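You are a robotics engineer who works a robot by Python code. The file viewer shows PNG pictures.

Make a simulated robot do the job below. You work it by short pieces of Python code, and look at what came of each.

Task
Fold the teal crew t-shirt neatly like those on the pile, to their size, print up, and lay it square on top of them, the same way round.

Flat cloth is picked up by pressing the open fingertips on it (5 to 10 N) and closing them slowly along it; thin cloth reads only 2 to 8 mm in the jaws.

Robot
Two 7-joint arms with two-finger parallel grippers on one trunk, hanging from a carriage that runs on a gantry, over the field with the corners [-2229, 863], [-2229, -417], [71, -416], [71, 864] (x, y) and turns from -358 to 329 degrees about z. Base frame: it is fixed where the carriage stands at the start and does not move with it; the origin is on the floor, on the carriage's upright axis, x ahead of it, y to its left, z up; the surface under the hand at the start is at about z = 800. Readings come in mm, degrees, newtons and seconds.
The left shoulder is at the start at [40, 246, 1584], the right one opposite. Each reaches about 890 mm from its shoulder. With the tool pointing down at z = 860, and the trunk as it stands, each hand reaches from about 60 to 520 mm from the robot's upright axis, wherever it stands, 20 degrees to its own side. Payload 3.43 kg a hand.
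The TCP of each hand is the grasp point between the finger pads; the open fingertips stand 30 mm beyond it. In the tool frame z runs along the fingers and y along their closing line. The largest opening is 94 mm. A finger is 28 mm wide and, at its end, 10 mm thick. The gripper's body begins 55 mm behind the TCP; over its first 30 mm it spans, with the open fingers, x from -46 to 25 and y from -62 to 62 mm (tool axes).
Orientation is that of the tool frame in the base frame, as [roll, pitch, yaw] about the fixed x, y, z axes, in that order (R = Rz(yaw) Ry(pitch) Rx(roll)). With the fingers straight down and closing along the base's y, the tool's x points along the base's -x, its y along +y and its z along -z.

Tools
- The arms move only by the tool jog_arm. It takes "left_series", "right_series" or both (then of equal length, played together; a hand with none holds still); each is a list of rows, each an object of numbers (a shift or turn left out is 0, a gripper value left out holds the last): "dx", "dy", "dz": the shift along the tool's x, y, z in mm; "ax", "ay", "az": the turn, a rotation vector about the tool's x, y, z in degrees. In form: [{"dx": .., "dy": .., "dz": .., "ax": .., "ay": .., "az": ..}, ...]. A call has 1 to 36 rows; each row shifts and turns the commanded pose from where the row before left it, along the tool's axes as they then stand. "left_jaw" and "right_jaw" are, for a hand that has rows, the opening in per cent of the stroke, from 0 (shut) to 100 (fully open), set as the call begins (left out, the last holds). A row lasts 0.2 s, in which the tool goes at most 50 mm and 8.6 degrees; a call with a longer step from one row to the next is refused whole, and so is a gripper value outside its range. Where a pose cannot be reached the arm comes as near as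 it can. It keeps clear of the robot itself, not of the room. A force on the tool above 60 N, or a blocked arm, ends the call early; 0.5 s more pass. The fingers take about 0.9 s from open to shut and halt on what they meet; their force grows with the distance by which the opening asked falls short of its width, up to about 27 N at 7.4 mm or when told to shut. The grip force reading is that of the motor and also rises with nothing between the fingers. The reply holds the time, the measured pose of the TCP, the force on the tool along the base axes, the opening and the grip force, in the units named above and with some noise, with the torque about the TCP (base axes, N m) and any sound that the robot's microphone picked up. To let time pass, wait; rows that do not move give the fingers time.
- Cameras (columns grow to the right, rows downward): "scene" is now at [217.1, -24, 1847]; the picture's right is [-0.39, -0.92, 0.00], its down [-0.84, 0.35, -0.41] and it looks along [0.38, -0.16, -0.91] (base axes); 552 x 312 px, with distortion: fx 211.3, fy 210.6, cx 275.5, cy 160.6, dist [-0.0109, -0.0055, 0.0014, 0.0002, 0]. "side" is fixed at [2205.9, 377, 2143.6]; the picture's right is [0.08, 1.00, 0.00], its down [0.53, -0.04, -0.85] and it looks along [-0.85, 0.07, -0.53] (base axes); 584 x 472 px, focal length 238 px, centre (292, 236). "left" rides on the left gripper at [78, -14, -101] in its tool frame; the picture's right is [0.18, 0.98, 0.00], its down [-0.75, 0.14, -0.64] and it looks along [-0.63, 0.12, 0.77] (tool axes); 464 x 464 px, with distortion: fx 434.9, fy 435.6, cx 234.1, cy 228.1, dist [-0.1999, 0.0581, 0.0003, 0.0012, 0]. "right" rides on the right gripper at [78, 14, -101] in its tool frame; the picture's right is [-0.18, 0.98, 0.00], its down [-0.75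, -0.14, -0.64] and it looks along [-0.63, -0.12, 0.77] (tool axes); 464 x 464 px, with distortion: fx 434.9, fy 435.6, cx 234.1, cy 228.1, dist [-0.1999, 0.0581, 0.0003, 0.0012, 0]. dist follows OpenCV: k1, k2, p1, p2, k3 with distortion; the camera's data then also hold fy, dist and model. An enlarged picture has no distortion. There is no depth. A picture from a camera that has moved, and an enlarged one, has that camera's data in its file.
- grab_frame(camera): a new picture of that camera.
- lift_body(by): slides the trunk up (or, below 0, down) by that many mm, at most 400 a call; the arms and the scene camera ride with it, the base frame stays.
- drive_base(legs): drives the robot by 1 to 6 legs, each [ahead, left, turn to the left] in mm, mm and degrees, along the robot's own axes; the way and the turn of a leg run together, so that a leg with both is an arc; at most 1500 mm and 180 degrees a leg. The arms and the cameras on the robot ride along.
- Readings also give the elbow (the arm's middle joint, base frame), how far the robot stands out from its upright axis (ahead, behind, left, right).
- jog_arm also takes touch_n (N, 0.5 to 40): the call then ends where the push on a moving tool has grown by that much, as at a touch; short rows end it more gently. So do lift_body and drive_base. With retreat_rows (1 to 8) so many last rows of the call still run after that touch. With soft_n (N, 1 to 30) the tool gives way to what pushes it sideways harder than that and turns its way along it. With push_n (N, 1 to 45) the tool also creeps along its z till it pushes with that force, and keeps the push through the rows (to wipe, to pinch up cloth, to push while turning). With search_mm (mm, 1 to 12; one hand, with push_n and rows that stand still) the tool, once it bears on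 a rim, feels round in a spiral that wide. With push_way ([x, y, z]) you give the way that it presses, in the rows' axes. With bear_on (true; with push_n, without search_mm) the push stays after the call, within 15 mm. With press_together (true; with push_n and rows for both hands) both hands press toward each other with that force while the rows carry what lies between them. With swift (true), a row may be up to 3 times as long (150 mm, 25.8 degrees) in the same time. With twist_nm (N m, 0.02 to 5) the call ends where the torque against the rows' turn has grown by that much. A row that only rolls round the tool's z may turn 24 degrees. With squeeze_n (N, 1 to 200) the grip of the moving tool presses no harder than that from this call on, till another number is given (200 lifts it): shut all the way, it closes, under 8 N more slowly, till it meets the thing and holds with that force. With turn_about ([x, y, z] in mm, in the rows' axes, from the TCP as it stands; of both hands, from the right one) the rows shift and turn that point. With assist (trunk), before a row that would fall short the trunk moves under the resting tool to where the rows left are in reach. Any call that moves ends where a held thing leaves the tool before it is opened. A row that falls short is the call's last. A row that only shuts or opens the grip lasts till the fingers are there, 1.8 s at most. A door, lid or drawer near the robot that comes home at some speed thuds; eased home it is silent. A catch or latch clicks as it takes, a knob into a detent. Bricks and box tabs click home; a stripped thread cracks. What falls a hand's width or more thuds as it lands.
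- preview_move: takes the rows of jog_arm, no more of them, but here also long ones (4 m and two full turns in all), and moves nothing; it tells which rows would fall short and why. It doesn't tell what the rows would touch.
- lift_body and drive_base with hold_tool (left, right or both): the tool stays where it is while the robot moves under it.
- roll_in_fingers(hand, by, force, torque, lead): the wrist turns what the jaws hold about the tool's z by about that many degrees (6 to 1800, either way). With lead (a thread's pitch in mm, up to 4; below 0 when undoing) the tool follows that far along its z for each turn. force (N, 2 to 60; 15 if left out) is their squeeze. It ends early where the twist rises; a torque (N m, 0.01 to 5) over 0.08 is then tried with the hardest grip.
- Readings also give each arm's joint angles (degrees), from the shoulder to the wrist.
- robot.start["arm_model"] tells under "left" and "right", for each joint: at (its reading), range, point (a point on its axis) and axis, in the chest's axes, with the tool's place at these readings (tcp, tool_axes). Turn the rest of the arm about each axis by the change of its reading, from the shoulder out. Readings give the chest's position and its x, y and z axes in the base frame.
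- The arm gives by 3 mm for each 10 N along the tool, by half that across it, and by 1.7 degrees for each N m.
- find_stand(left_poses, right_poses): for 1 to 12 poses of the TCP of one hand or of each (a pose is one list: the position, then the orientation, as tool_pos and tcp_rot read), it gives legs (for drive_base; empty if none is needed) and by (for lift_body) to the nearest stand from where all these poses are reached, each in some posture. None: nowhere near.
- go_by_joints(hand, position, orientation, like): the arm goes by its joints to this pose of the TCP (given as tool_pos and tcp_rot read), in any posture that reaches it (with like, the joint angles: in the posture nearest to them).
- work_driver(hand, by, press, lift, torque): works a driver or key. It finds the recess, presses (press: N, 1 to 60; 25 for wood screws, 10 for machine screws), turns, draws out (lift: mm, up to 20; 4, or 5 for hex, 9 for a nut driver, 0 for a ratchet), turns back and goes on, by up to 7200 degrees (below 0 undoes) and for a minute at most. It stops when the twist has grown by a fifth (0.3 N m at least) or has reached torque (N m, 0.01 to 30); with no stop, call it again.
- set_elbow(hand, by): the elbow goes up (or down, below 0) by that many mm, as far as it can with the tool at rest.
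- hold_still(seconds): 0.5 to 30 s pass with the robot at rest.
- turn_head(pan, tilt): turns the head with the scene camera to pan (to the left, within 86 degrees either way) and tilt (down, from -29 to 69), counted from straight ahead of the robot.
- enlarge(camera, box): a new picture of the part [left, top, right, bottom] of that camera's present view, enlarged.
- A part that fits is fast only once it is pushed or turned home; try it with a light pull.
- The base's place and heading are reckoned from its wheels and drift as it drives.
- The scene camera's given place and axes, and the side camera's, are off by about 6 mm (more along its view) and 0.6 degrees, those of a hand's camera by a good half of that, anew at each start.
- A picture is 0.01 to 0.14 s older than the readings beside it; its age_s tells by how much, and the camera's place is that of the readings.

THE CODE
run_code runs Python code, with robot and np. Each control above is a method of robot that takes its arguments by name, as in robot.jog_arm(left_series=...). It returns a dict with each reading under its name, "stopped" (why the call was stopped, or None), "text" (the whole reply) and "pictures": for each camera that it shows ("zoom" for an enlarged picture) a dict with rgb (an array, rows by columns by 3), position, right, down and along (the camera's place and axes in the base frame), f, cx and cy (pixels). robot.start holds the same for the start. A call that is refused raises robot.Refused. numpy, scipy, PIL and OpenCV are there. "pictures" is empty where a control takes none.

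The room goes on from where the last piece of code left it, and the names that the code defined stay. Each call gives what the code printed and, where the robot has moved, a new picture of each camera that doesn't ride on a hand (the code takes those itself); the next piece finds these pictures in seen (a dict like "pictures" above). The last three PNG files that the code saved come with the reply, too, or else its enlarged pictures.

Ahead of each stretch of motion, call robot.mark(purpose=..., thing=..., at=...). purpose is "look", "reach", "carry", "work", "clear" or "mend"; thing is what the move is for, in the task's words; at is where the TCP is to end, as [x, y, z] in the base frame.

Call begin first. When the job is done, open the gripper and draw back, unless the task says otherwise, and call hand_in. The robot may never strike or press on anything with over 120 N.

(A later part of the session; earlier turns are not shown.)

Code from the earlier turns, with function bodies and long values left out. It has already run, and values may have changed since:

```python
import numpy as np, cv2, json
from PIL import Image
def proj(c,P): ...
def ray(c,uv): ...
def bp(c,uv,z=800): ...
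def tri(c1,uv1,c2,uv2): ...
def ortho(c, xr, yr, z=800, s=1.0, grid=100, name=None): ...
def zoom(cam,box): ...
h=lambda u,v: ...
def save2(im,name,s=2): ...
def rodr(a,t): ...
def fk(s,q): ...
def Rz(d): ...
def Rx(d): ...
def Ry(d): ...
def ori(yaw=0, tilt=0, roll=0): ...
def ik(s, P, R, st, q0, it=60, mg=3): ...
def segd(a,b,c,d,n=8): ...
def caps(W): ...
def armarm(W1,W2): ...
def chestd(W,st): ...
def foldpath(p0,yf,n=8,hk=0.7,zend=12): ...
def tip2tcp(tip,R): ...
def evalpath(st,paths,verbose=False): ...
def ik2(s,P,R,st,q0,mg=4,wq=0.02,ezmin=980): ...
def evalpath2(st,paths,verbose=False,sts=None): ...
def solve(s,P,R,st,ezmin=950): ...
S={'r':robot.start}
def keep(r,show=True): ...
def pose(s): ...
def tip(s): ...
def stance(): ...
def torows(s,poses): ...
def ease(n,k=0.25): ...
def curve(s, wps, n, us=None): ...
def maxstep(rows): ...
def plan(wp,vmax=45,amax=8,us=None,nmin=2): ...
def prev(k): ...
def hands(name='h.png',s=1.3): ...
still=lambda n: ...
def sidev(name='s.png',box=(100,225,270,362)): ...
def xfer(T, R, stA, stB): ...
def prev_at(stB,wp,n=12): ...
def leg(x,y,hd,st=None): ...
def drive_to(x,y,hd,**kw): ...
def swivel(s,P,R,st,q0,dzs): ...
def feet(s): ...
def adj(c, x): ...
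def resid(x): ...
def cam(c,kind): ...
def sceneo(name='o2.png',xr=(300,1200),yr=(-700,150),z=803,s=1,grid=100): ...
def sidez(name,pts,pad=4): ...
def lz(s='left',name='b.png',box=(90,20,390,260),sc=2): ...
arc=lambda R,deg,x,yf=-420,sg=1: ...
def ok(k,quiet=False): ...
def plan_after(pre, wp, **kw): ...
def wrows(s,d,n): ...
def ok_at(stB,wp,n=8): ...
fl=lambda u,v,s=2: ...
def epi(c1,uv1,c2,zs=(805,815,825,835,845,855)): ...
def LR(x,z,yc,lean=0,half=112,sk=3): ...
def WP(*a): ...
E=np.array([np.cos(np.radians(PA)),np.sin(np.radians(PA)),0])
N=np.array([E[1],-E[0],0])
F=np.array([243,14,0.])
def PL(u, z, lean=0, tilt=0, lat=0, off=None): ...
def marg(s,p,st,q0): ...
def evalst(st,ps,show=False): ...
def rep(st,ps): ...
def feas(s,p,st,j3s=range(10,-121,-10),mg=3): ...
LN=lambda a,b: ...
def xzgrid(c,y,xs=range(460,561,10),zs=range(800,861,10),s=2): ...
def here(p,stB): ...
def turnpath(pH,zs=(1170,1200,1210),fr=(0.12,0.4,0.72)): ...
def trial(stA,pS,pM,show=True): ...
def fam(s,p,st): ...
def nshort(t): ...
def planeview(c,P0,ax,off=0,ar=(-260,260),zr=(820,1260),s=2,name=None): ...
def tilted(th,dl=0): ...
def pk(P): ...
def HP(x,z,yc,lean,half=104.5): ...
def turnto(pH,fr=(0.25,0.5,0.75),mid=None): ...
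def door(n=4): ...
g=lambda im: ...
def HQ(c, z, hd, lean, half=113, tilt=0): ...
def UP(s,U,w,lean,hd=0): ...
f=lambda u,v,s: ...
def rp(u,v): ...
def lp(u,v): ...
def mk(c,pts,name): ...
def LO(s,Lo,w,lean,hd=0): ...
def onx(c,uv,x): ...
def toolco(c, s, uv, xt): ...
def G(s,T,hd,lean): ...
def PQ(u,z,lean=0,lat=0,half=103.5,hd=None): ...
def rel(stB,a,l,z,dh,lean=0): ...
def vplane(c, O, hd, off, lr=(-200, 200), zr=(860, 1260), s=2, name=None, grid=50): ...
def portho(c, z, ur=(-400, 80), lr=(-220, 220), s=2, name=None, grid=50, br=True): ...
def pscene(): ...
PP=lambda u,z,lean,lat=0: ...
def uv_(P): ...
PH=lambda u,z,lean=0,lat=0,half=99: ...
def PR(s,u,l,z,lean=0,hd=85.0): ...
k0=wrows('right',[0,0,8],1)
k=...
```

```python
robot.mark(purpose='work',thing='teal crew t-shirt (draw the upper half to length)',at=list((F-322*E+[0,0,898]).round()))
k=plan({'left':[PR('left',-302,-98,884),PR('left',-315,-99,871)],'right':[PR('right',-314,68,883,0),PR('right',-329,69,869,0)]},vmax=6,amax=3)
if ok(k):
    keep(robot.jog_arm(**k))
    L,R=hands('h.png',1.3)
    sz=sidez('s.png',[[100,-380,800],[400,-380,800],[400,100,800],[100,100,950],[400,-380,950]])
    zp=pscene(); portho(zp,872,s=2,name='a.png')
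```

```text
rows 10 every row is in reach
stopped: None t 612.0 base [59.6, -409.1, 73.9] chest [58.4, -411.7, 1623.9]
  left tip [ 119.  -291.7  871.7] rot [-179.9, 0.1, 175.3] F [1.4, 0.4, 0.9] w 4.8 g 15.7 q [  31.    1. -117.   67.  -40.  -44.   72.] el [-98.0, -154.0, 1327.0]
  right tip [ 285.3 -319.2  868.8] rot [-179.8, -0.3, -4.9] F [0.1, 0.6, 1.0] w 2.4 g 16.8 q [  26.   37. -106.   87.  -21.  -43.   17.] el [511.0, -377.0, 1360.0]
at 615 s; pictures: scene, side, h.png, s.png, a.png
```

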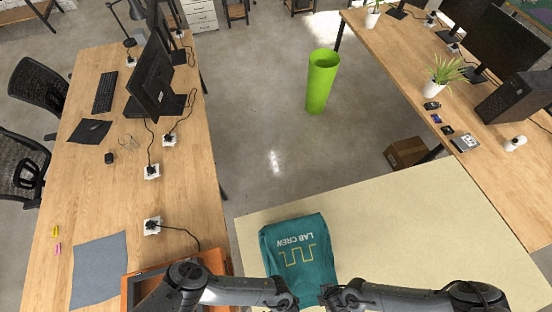

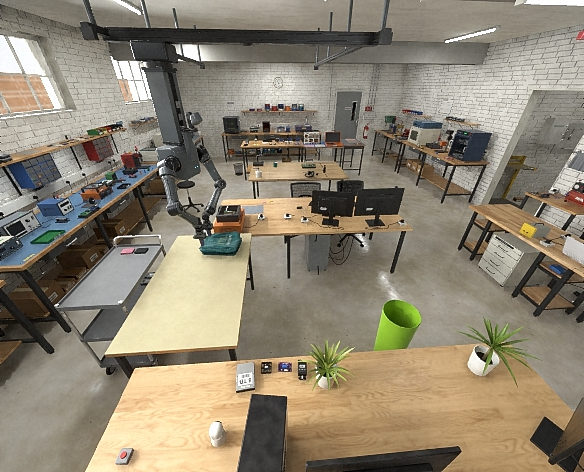

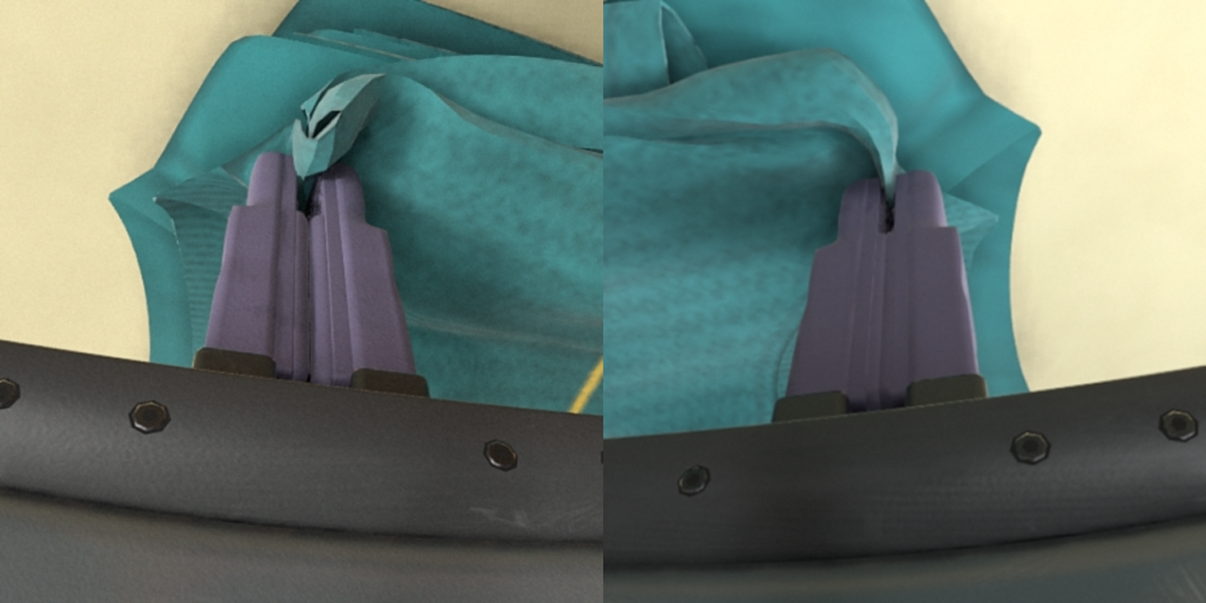

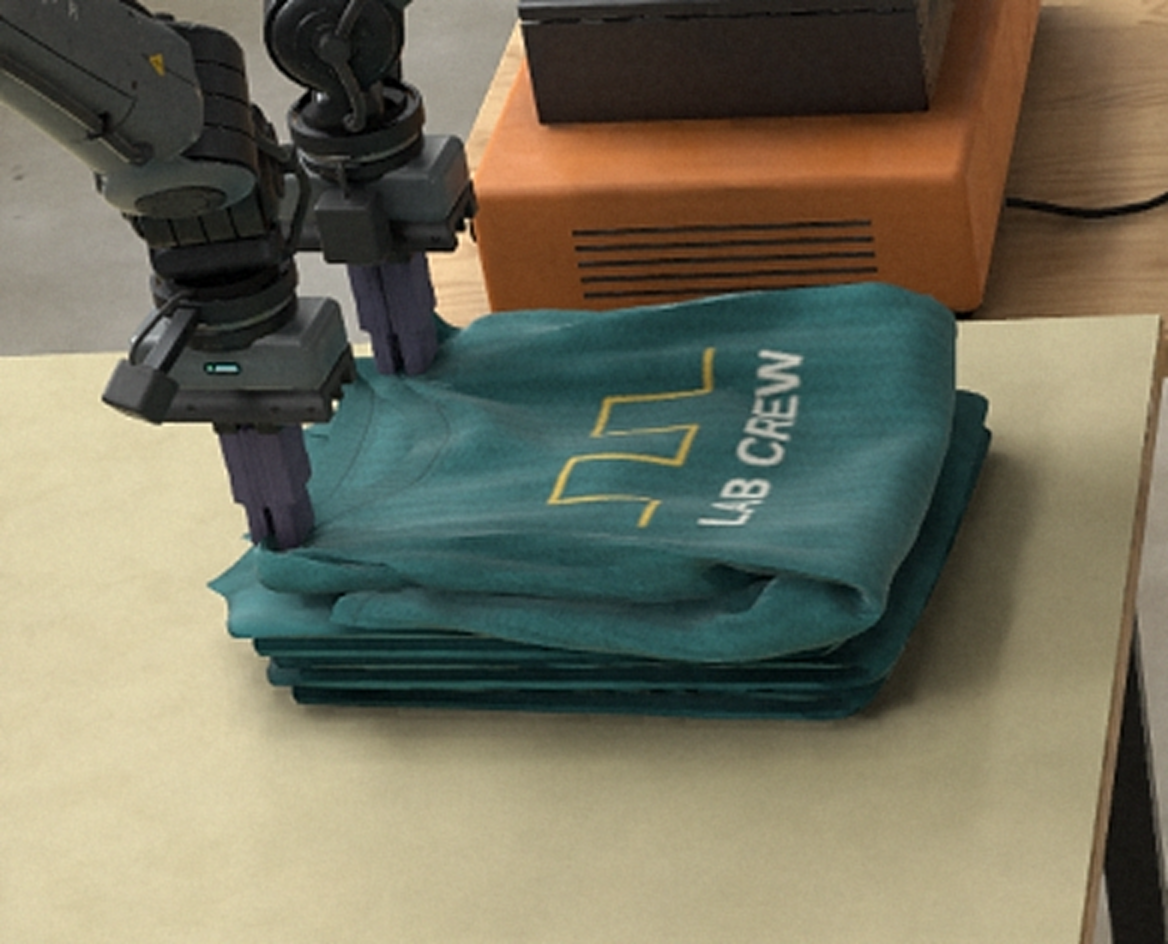

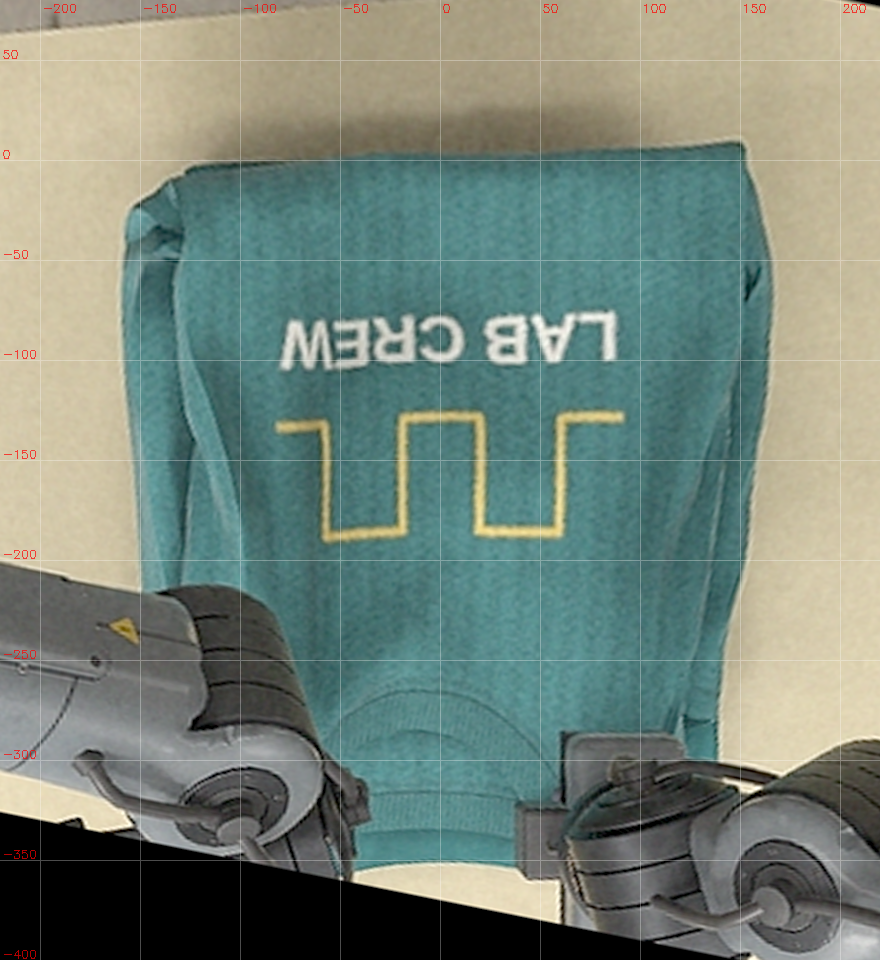

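```python
robot.mark(purpose='clear',thing='teal crew t-shirt (shoulders)',at=list((F-130*E+235*N+[0,0,985]).round()))
wp={'left':[PR('left',-322,-104,885),PR('left',-290,-150,935),PR('left',-200,-215,955),PR('left',-130,-232,955)],
    'right':[PR('right',-336,74,884),PR('right',-300,130,935),PR('right',-205,210,955),PR('right',-130,238,955)]}
k=plan_after({'left':still(3),'right':still(3)},wp,vmax=28,amax=4)
if ok(k):
    keep(robot.jog_arm(**k,left_jaw=36,right_jaw=36,squeeze_n=200))
    L,R=hands('h.png',1.3)
    sz=sidez('s.png',[[100,-380,800],[400,-380,800],[400,100,800],[100,100,950],[400,-380,950]])
    zp=pscene(); portho(zp,872,s=2,name='a.png')
```

```text
rows 18 every row is in reach
stopped: None t 620.6 base [59.6, -409.1, 73.9] chest [58.4, -411.9, 1624.3]
  left tip [ 9.000e-01 -9.750e+01  9.548e+02] rot [-179.8, 0.1, 174.8] F [-1.2, -0.7, -0.1] w 33.8 g 0.1 q [  52.   28. -113.   90.  -46.  -33.   67.] el [-232.0, -41.0, 1421.0]
  right tip [ 470.4 -134.6  954.3] rot [-179.7, 0.2, -4.9] F [-0.9, -0.4, 0.9] w 33.3 g 0.1 q [ 46.  46. -95.  78. -46. -21.  14.] el [570.0, -327.0, 1443.0]
at 621 s; pictures: scene, side, h.png, s.png, a.png
```

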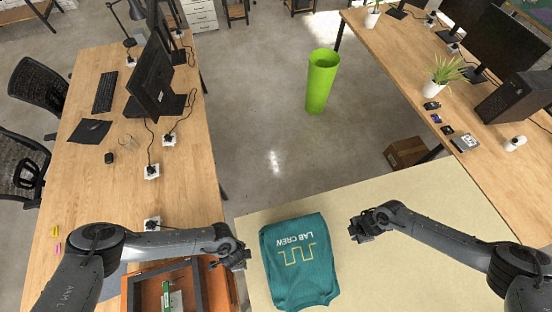

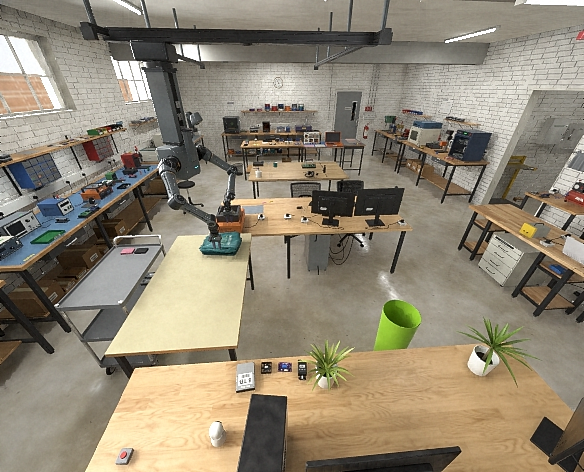

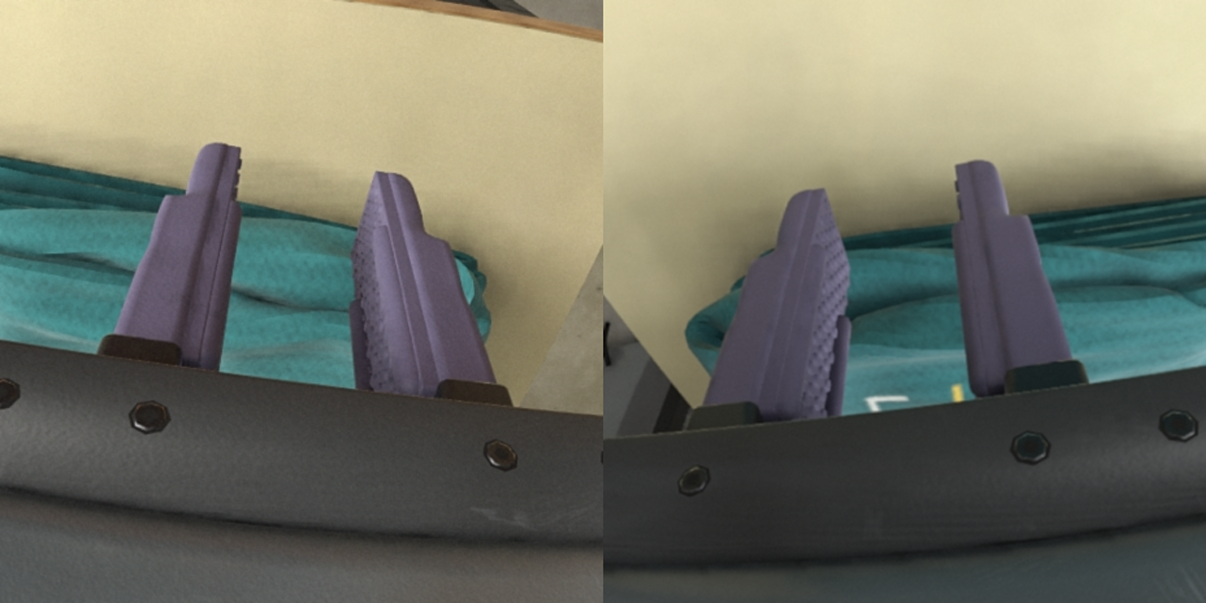

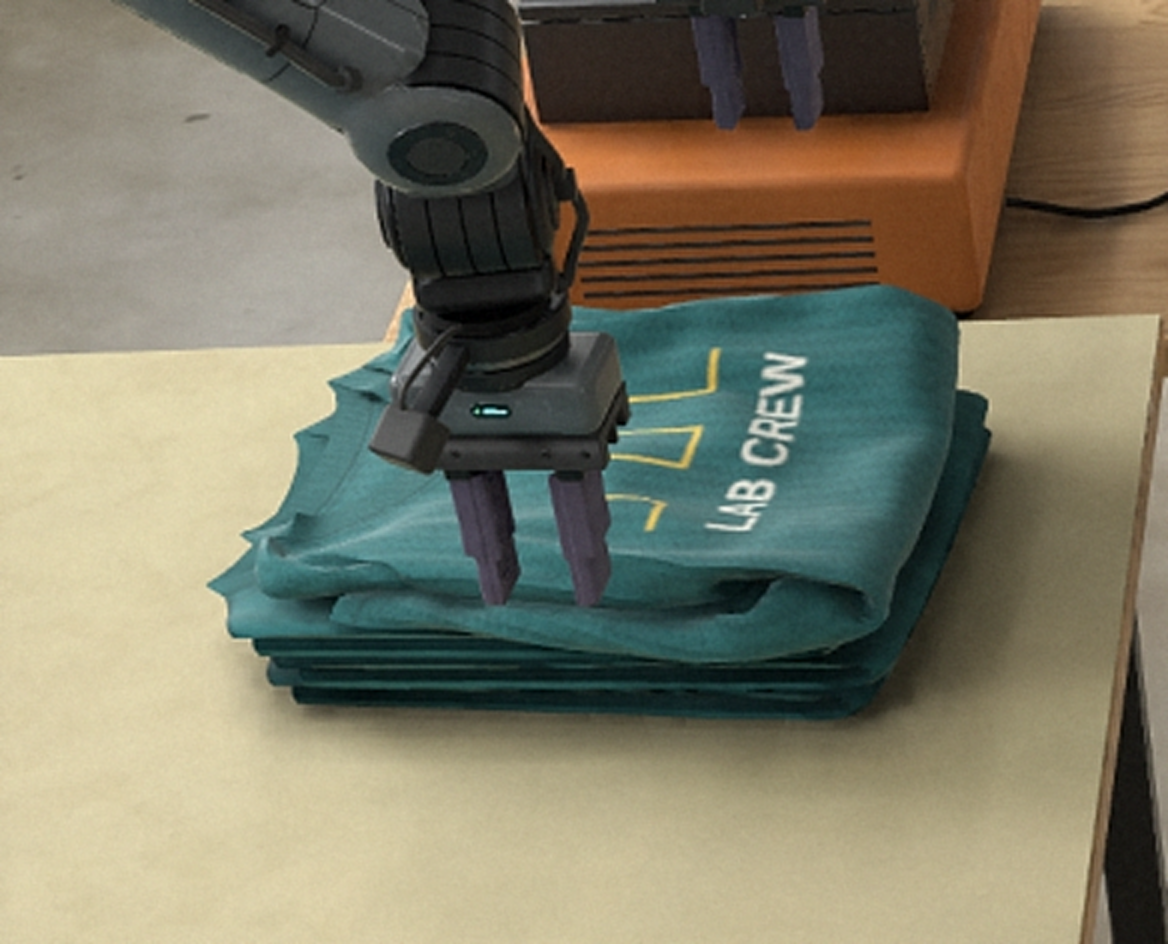

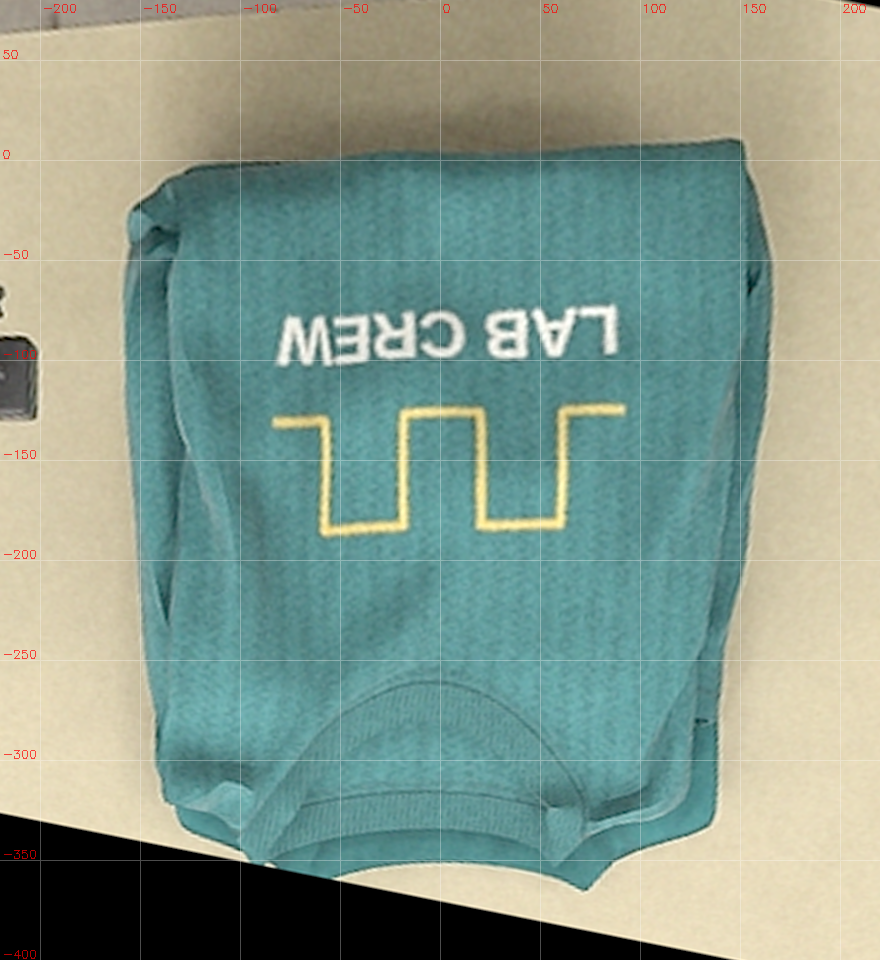

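```python
a=zoom('left',[0,90,400,300]); b=zoom('right',[40,130,464,350])
save2(np.vstack([g(a['rgb']),g(b['rgb'])]),'a.png',2.2)
def lplane(c,l,ur=(-380,60),zr=(790,940),s=2.5):
    us=np.arange(ur[0],ur[1],1/s); zs=np.arange(zr[1],zr[0],-1/s); Z,U=np.meshgrid(zs,us,indexing='ij')
    P=F+U[...,None]*E+l*N+Z[...,None]*[0,0,1]
    uv=proj(c,P).astype(np.float32); im=np.ascontiguousarray(g(cv2.remap(c['rgb'],uv[...,0],uv[...,1],cv2.INTER_CUBIC))); ov=im.copy()
    for u in range(-350,51,50): q=int((u-ur[0])*s); cv2.line(ov,(q,0),(q,im.shape[0]),(255,255,255),1); cv2.putText(im,str(u),(q+2,12),0,0.4,(255,0,0),1)
    for z in range(800,zr[1],20): q=int((zr[1]-z)*s); cv2.line(ov,(0,q),(im.shape[1],q),(255,255,255),1); cv2.putText(im,str(z),(2,q-2),0,0.4,(255,0,0),1)
    return cv2.addWeighted(im,0.7,ov,0.3,0)
Image.fromarray(np.vstack([lplane(L,-152),lplane(R,158),lplane(sz,155)])).save('b.png')
# heights of the print from the scene and side cameras
im=portho(zp,872,s=2); 
def pz(u,l): return proj(zp,[F+u*E+l*N+[0,0,872]])[0]
for (u,l),q in [((-131,-84),(718,350)),((-124,92),(647,529)),((-73,88),(750,530))]:
    P,e=tri(zp,[pz(u,l)],sz,[f(q[0],q[1],2)]); print(uv_(P),round(e,1))
```

```text
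[-135.   -83.4  891.1] 5.5
[-129.3   90.1  889.4] 8.2
[-77.9  86.3 886.7] 6.3
at 621 s; pictures: b.png
```

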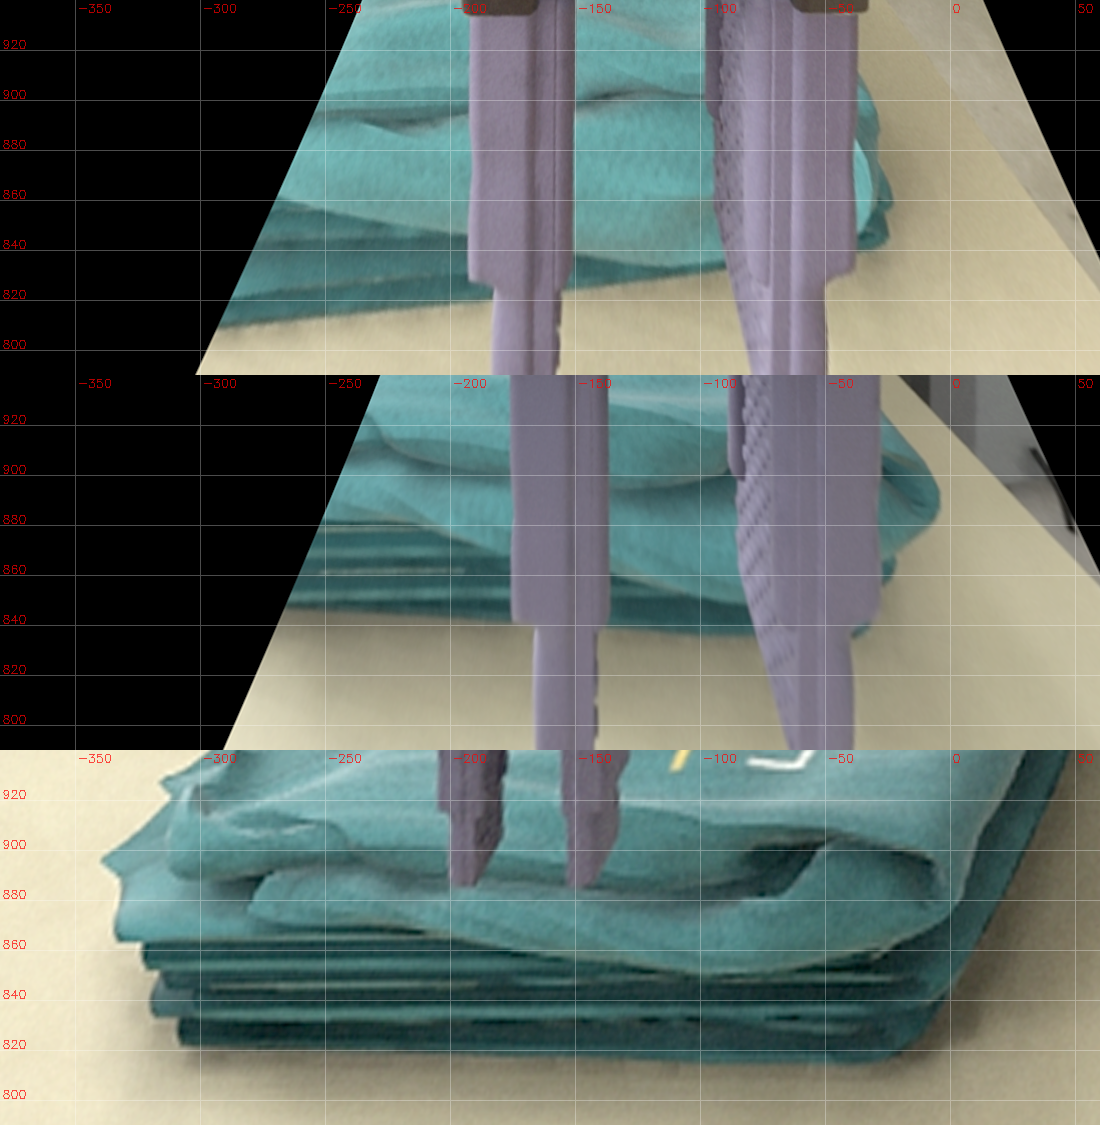

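```python
def PB(s,u,l,z,al=20,w=50,tw=0,o=None):
    # lower finger's outer tip corner at (u,l,z); fingers point inward, al degrees below level
    hd=(175 if s=='right' else -5)+tw; o=o or PO[s]
    R_=Rz(hd)@Ry(-(90-al))@ori(o); inw=np.array([np.cos(np.radians(hd)),np.sin(np.radians(hd)),0])
    v=inw*np.sin(np.radians(al))+np.array([0,0,1])*np.cos(np.radians(al))
    return (F+u*E+l*N+[0,0,z]+(10+w/2)*v,R_)
st=stance()
for ch in (1450,1400):
  stB=(st[0],st[1],ch,st[3])
  for o in (90,-90):
    print(ch,'right',o,end=' '); ok_at(stB,{'right':[PR('right',-130,238,955),PB('right',-80,200,900,al=45,o=o),PB('right',-80,180,885,o=o),PB('right',-80,150,863,o=o),PB('right',-80,100,863,o=o)]},n=36)
    for tw in (-20,0,20):
        print(ch,'left',o,tw,end=' '); ok_at(stB,{'left':[PR('left',-130,-232,955),PB('left',-90,-195,915,al=45,o=o,tw=tw),PB('left',-90,-175,900,al=24,o=o,tw=tw),PB('left',-90,-145,863,al=24,o=o,tw=tw),PB('left',-90,-90,863,al=24,o=o,tw=tw)]},n=36)
```

```text
1450 right 90 rows 36 every row is in reach
1450 left 90 -20 rows 36 every row is in reach
1450 left 90 0 rows 36 every row is in reach
1450 left 90 20 rows 36 every row is in reach
1450 right -90 rows 36 every row is in reach
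1450 left -90 -20 rows 36 every row is in reach
1450 left -90 0 rows 36 every row is in reach
1450 left -90 20 rows 36 every row is in reach
1400 right 90 rows 36 every row is in reach
1400 left 90 -20 rows 36 every row is in reach
1400 left 90 0 rows 36 every row is in reach
1400 left 90 20 rows 36 every row is in reach
1400 right -90 rows 36 every row is in reach
1400 left -90 -20 rows 36 every row is in reach
1400 left -90 0 rows 36 every row is in reach
1400 left -90 20 rows 36 every row is in reach
at 621 s; pictures: scene, side
```

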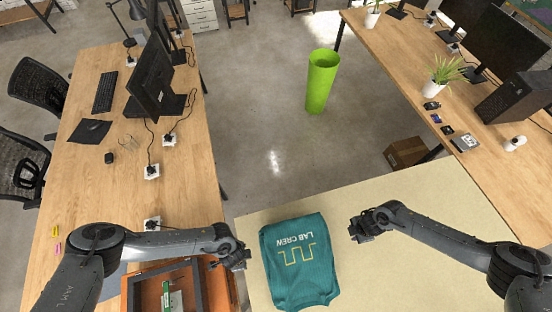

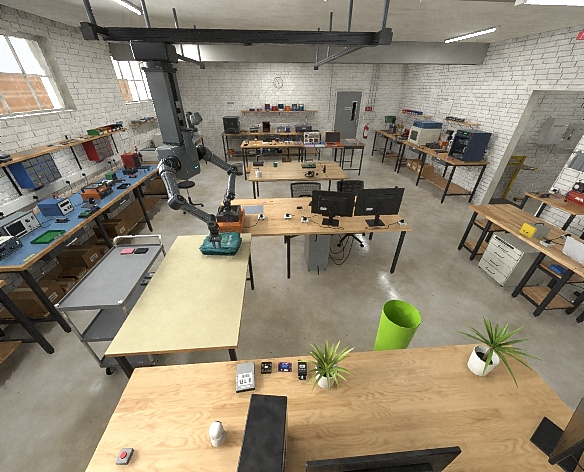

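```python
PO={'right':-90,'left':90}
robot.mark(purpose='reach',thing='teal crew t-shirt (side edges of the lower half)',at=list((F-80*E+200*N+[0,0,927]).round()))
keep(robot.lift_body(by=-170,hold_tool='both'))
wp={'right':[PB('right',-100,215,915,al=55,tw=35),PB('right',-80,184,886)],
    'left':[PB('left',-110,-208,925,al=55,w=60,tw=-45),PB('left',-95,-180,900,al=24,w=60,tw=-18)]}
k=plan(wp,vmax=40,amax=7.5)
if ok(k):
    keep(robot.jog_arm(**k,left_jaw=64,right_jaw=53,squeeze_n=200))
    L,R=hands('h.png',1.3)
    sz=sidez('s.png',[[100,-380,800],[450,-380,800],[450,100,800],[100,100,950],[450,-380,950]])
    zp=pscene(); portho(zp,872,s=2,name='a.png')
```

```text
stopped: None t 623.8 base [59.6, -409.1, 73.9] chest [58.4, -411.9, 1455.9]
  left tip [  1.5 -97.3 955.4] rot [-179.8, 0.1, 174.9] F [-0.7, -0.1, 0.1] w 33.8 g 0.1 q [  66.   35. -106.  119.  -72.  -31.   93.] el [-258.0, -3.0, 1331.0]
  right tip [ 469.9 -134.6  954.6] rot [179.9, 0.3, -4.9] F [-0.7, 0.8, -0.4] w 33.3 g 0.1 q [ 60.  60. -89. 106. -68. -21.  31.] el [620.0, -354.0, 1356.0]
rows 19 every row is in reach
stopped: None t 628.0 base [59.6, -409.1, 73.9] chest [58.4, -411.6, 1454.5]
  left tip [ 70.5 -72.9 935.6] rot [-114.3, 0.1, -112.9] F [-1.3, -1.6, -0.7] w 59.8 g 0.1 q [ 36.  50. -84.  90. -29.  31. 109.] el [-358.0, -101.0, 1261.0]
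  right tip [408.9 -79.2 919. ] rot [110.1, 0.0, -94.7] F [0.3, -0.2, 0.3] w 49.5 g 0.0 q [  52.   33. -102.   33.  -62.   77.   71.] el [521.0, -260.0, 1263.0]
at 628 s; pictures: scene, side, h.png, s.png, a.png
```

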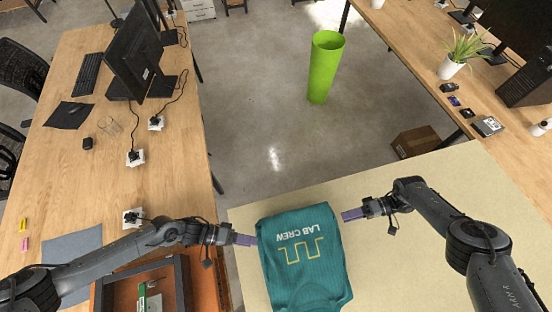

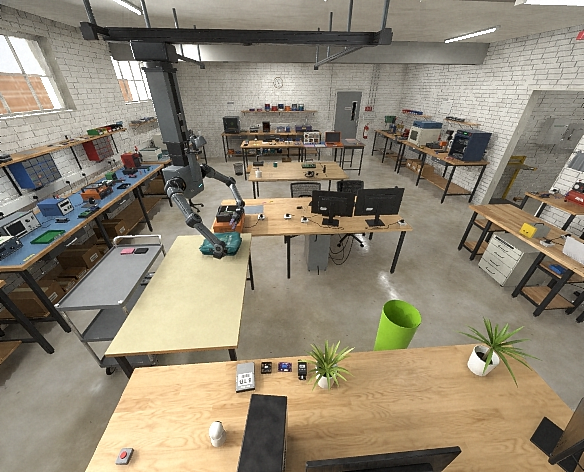

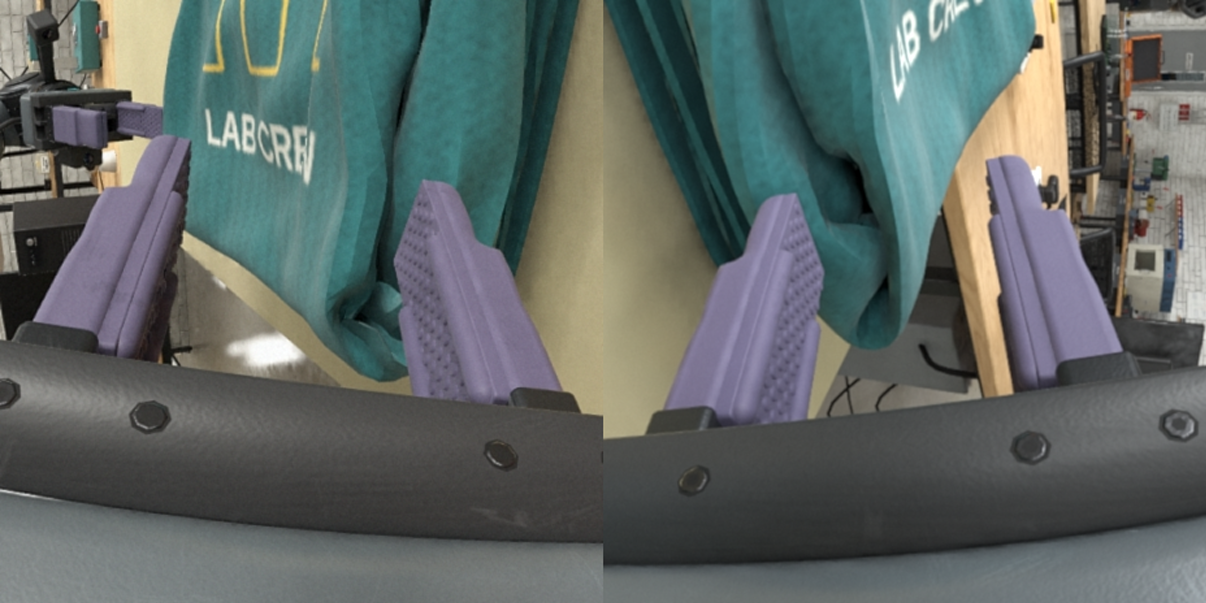

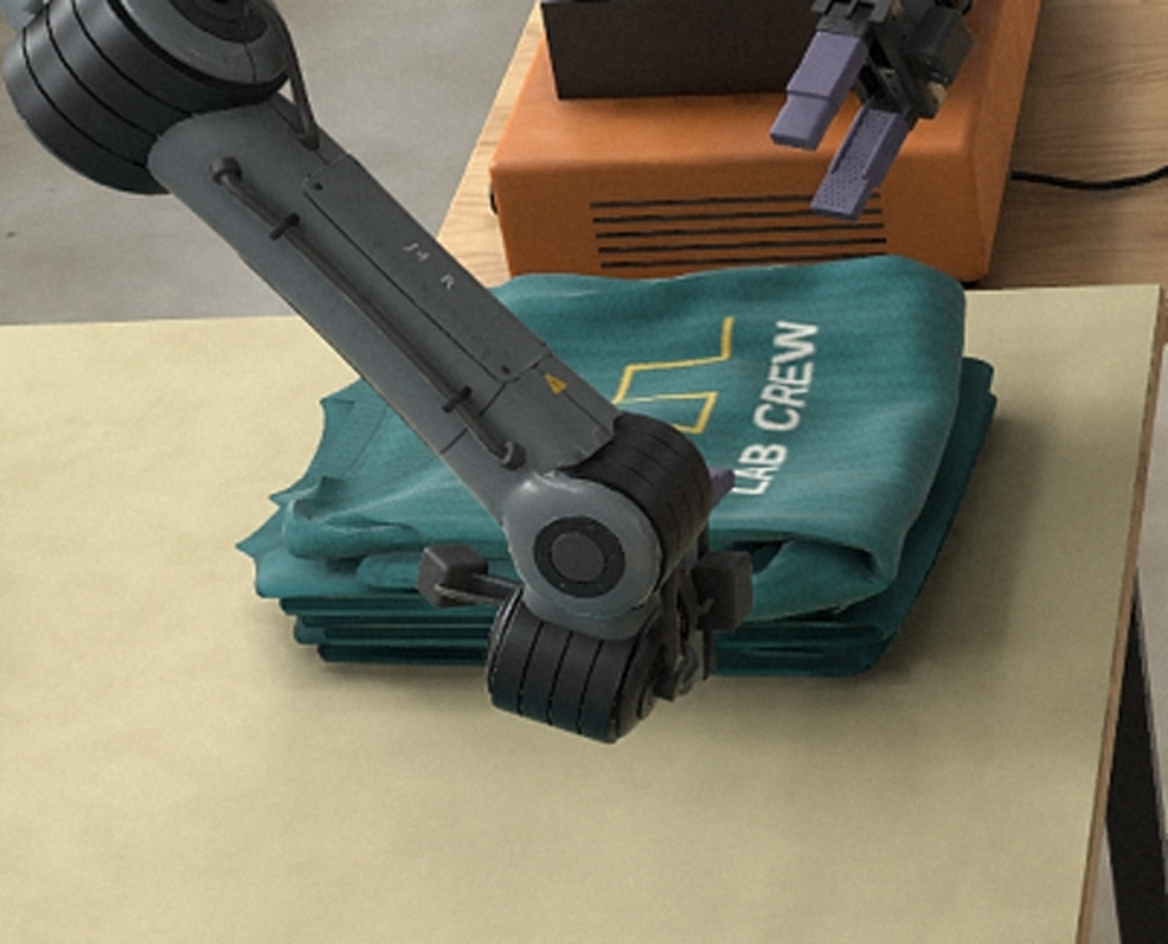

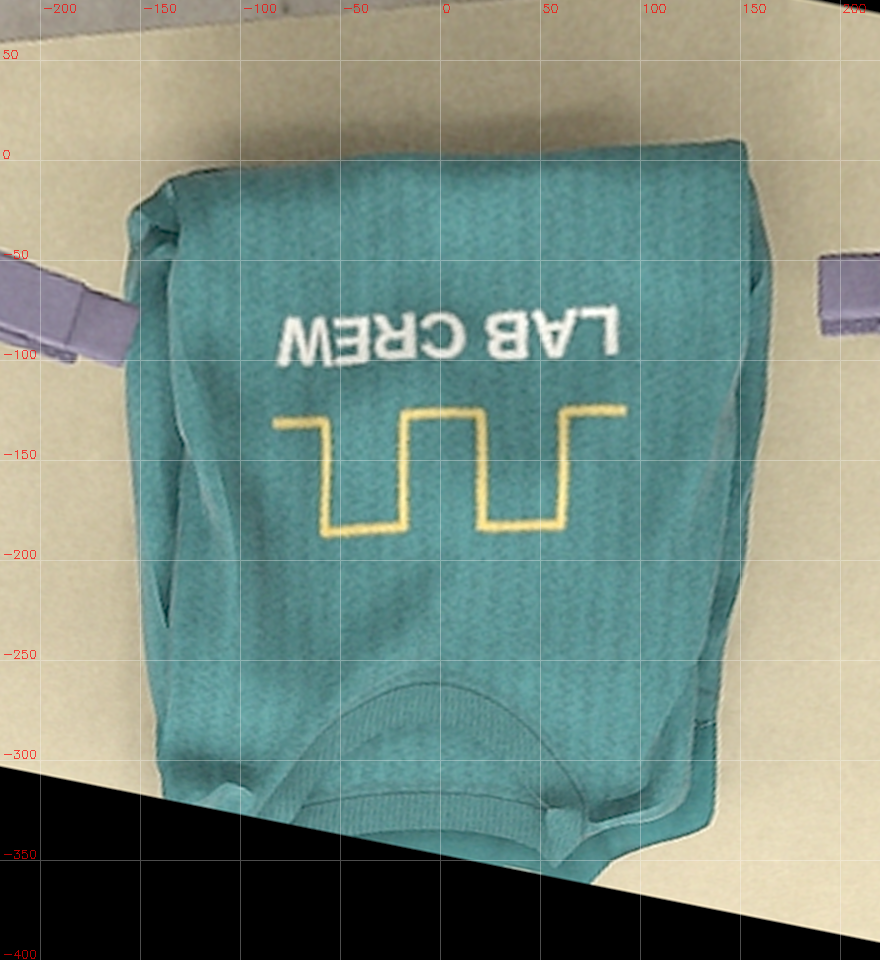

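```python
a=lplane(L,-138,ur=(-220,30),zr=(820,930),s=4); b=lplane(R,148,ur=(-220,30),zr=(820,930),s=4)
Image.fromarray(np.vstack([a,b])).save('a.png')
for s in ('left','right'):
    P,R_=pose(s); v=R_[:,1]*np.sign(R_[2,1]); w=S['r'][s+'_grip_width']; print(s,uv_(tip(s)-(10+w/2)*v), 'cam',uv_((L if s=='left' else R)['position']))
```

```text
left [ -95.3 -180.5  899.2] cam [-139.4 -295.6 1003.7]
right [-79.6 184.8 886.4] cam [-157.2  291.4  976.4]
at 628 s; pictures: a.png
```

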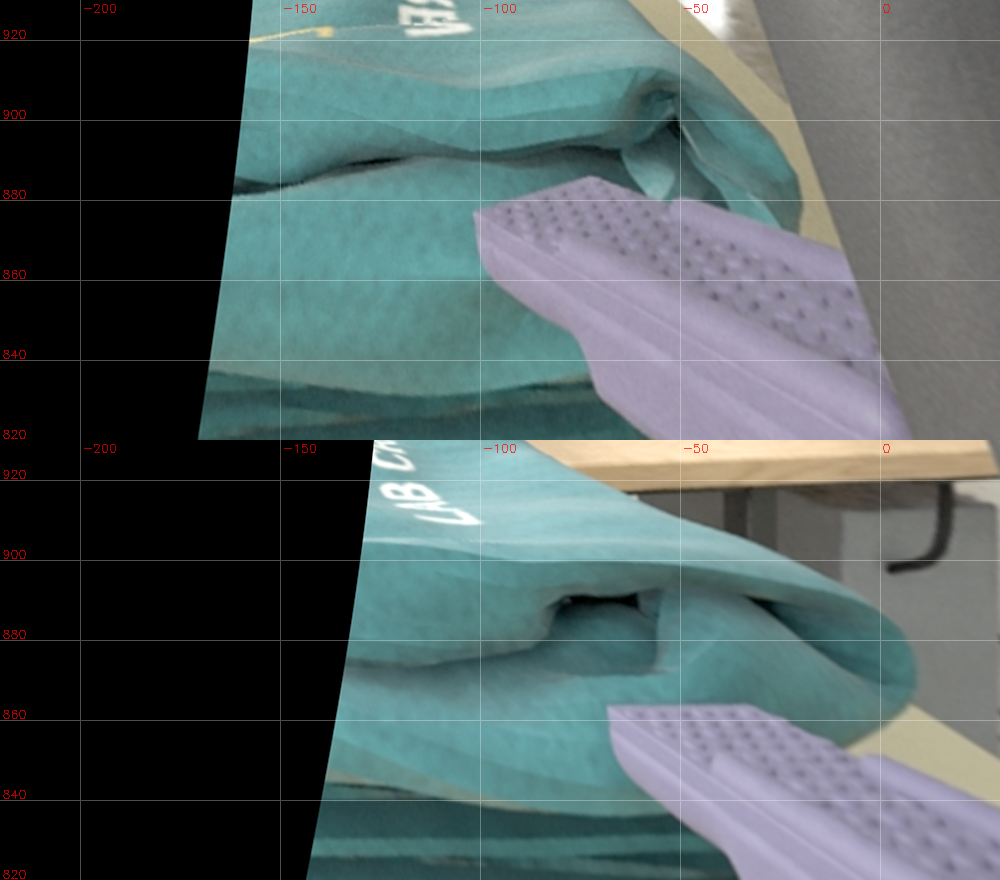

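```python
robot.mark(purpose='work',thing='teal crew t-shirt (tuck in the side flaps)',at=list((F-80*E+140*N+[0,0,907]).round()))
PBL=lambda l,z,u=-95:PB('left',u,l,z,al=24,w=60,tw=-18); PBR=lambda l,z,u=-81:PB('right',u,l,z)
k=plan({'right':[PBR(168,875),PBR(157,866),PBR(142,865),PBR(128,865)],'left':[PBL(-163,886),PBL(-151,872),PBL(-139,866),PBL(-126,865)]},vmax=6,amax=3)
def cor(s):
    P,R_=pose(s); v=R_[:,1]*np.sign(R_[2,1]); w=S['r'][s+'_grip_width']; return uv_(tip(s)-(10+w/2)*v)
if ok(k):
    keep(robot.jog_arm(**k,touch_n=8)); print(cor('left'),cor('right'))
    L,R=hands('h.png',1.3)
    zp=pscene(); portho(zp,872,s=2,name='a.png')
```

```text
rows 15 every row is in reach
stopped: None t 631.6 base [59.6, -409.1, 73.9] chest [58.4, -411.9, 1454.5]
  left tip [125.4 -77.  902.3] rot [-113.8, 0.1, -113.0] F [-2.0, -0.9, -0.2] w 59.8 g 0.1 q [ 35.  40. -84.  81. -28.  30. 108.] el [-308.0, -96.0, 1227.0]
  right tip [352.3 -75.5 897.4] rot [110.2, -0.1, -95.2] F [4.8, 2.0, 0.2] w 49.3 g 0.0 q [ 46.  30. -86.  35. -67.  63.  69.] el [506.0, -269.0, 1240.0]
[ -95.  -125.2  865.8] [-80.6 128.  864.9]
at 632 s; pictures: scene, side, h.png, a.png
```

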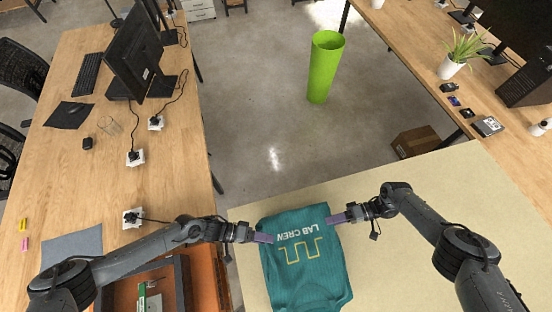

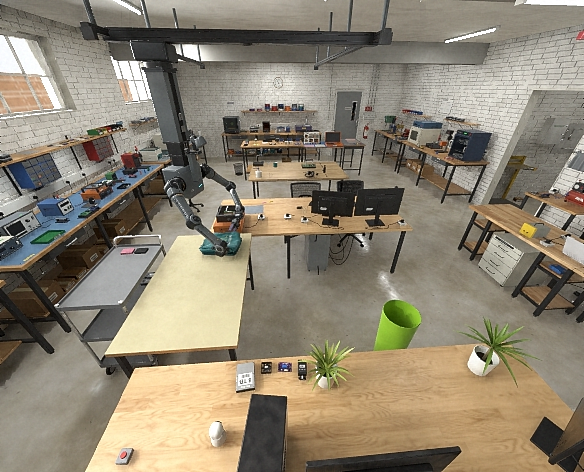

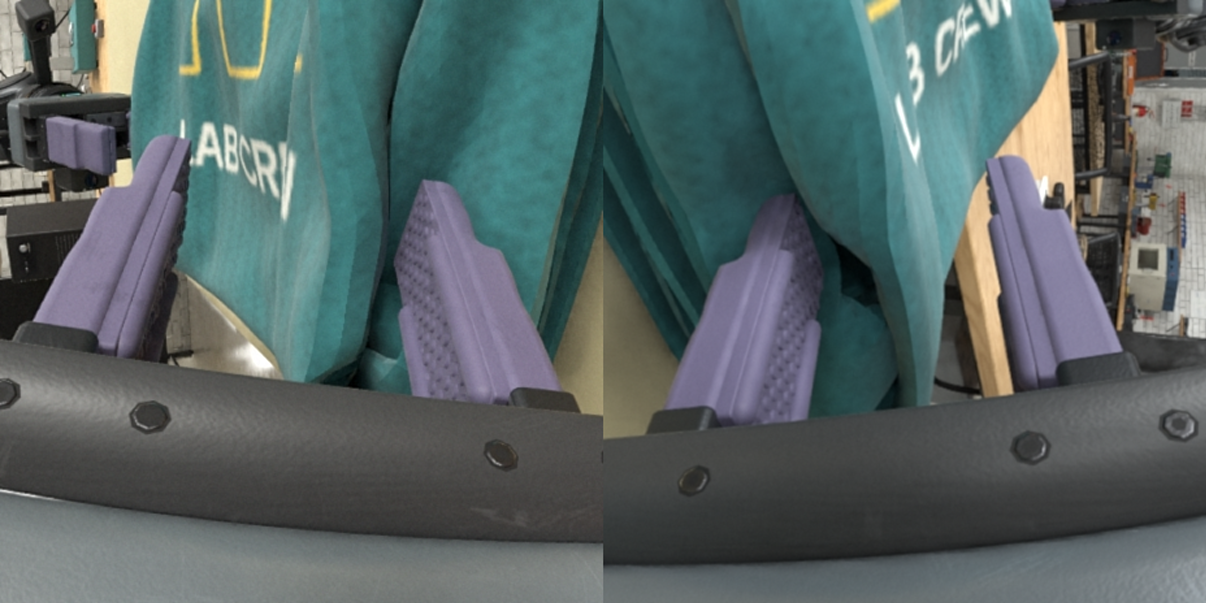

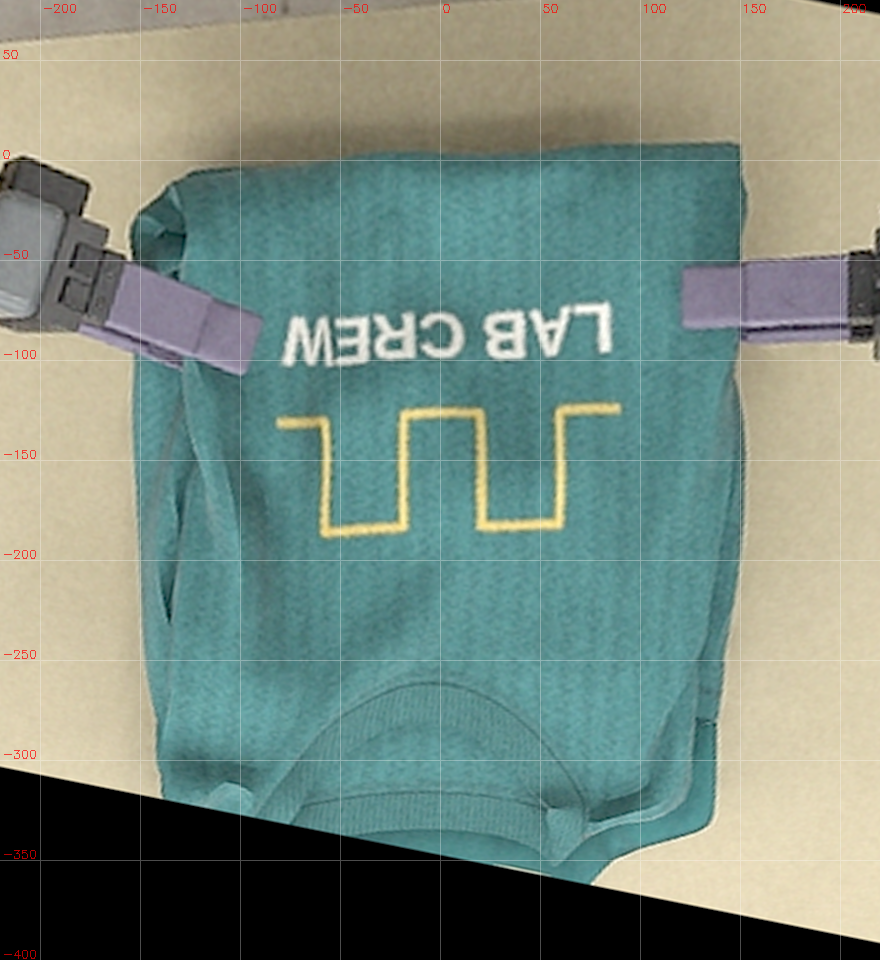

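```python
for s in ('left','right'):
    pw=(pose(s)[1].T@[0,0,-1]).round(3).tolist()
    keep(robot.jog_arm(**{s+'_series':still(4)},push_n=3,push_way=pw),show=False); print(s,cor(s),S['r'][s+'_ft_force'])
keep(robot.jog_arm(left_series=wrows('left',20*N,5),right_series=wrows('right',-14*N,5),touch_n=8)); print(cor('left'),cor('right'))
L,R=hands('h.png',1.3)
zp=pscene(); portho(zp,872,s=2,name='a.png')
```

```text
left [ -94.9 -125.2  864.3] [-2.3, -2.0, 1.8]
right [-80.7 127.9 863.7] [5.0, 2.3, 2.0]
stopped: None t 635.3 base [59.6, -409.1, 73.9] chest [58.4, -411.7, 1454.5]
  left tip [144.8 -77.8 899.9] rot [-113.9, 0.1, -113.0] F [-4.3, -1.5, 4.0] w 59.3 g 0.0 q [ 35.  37. -84.  80. -28.  28. 109.] el [-294.0, -94.0, 1220.0]
  right tip [339.1 -74.5 896.1] rot [110.2, -0.1, -95.2] F [4.7, -1.2, 2.3] w 49.1 g 0.0 q [ 44.  30. -81.  37. -69.  58.  69.] el [505.0, -274.0, 1235.0]
[ -94.3 -105.8  863.7] [-80.7 114.8 863.7]
at 637 s; pictures: scene, side, h.png, a.png
```

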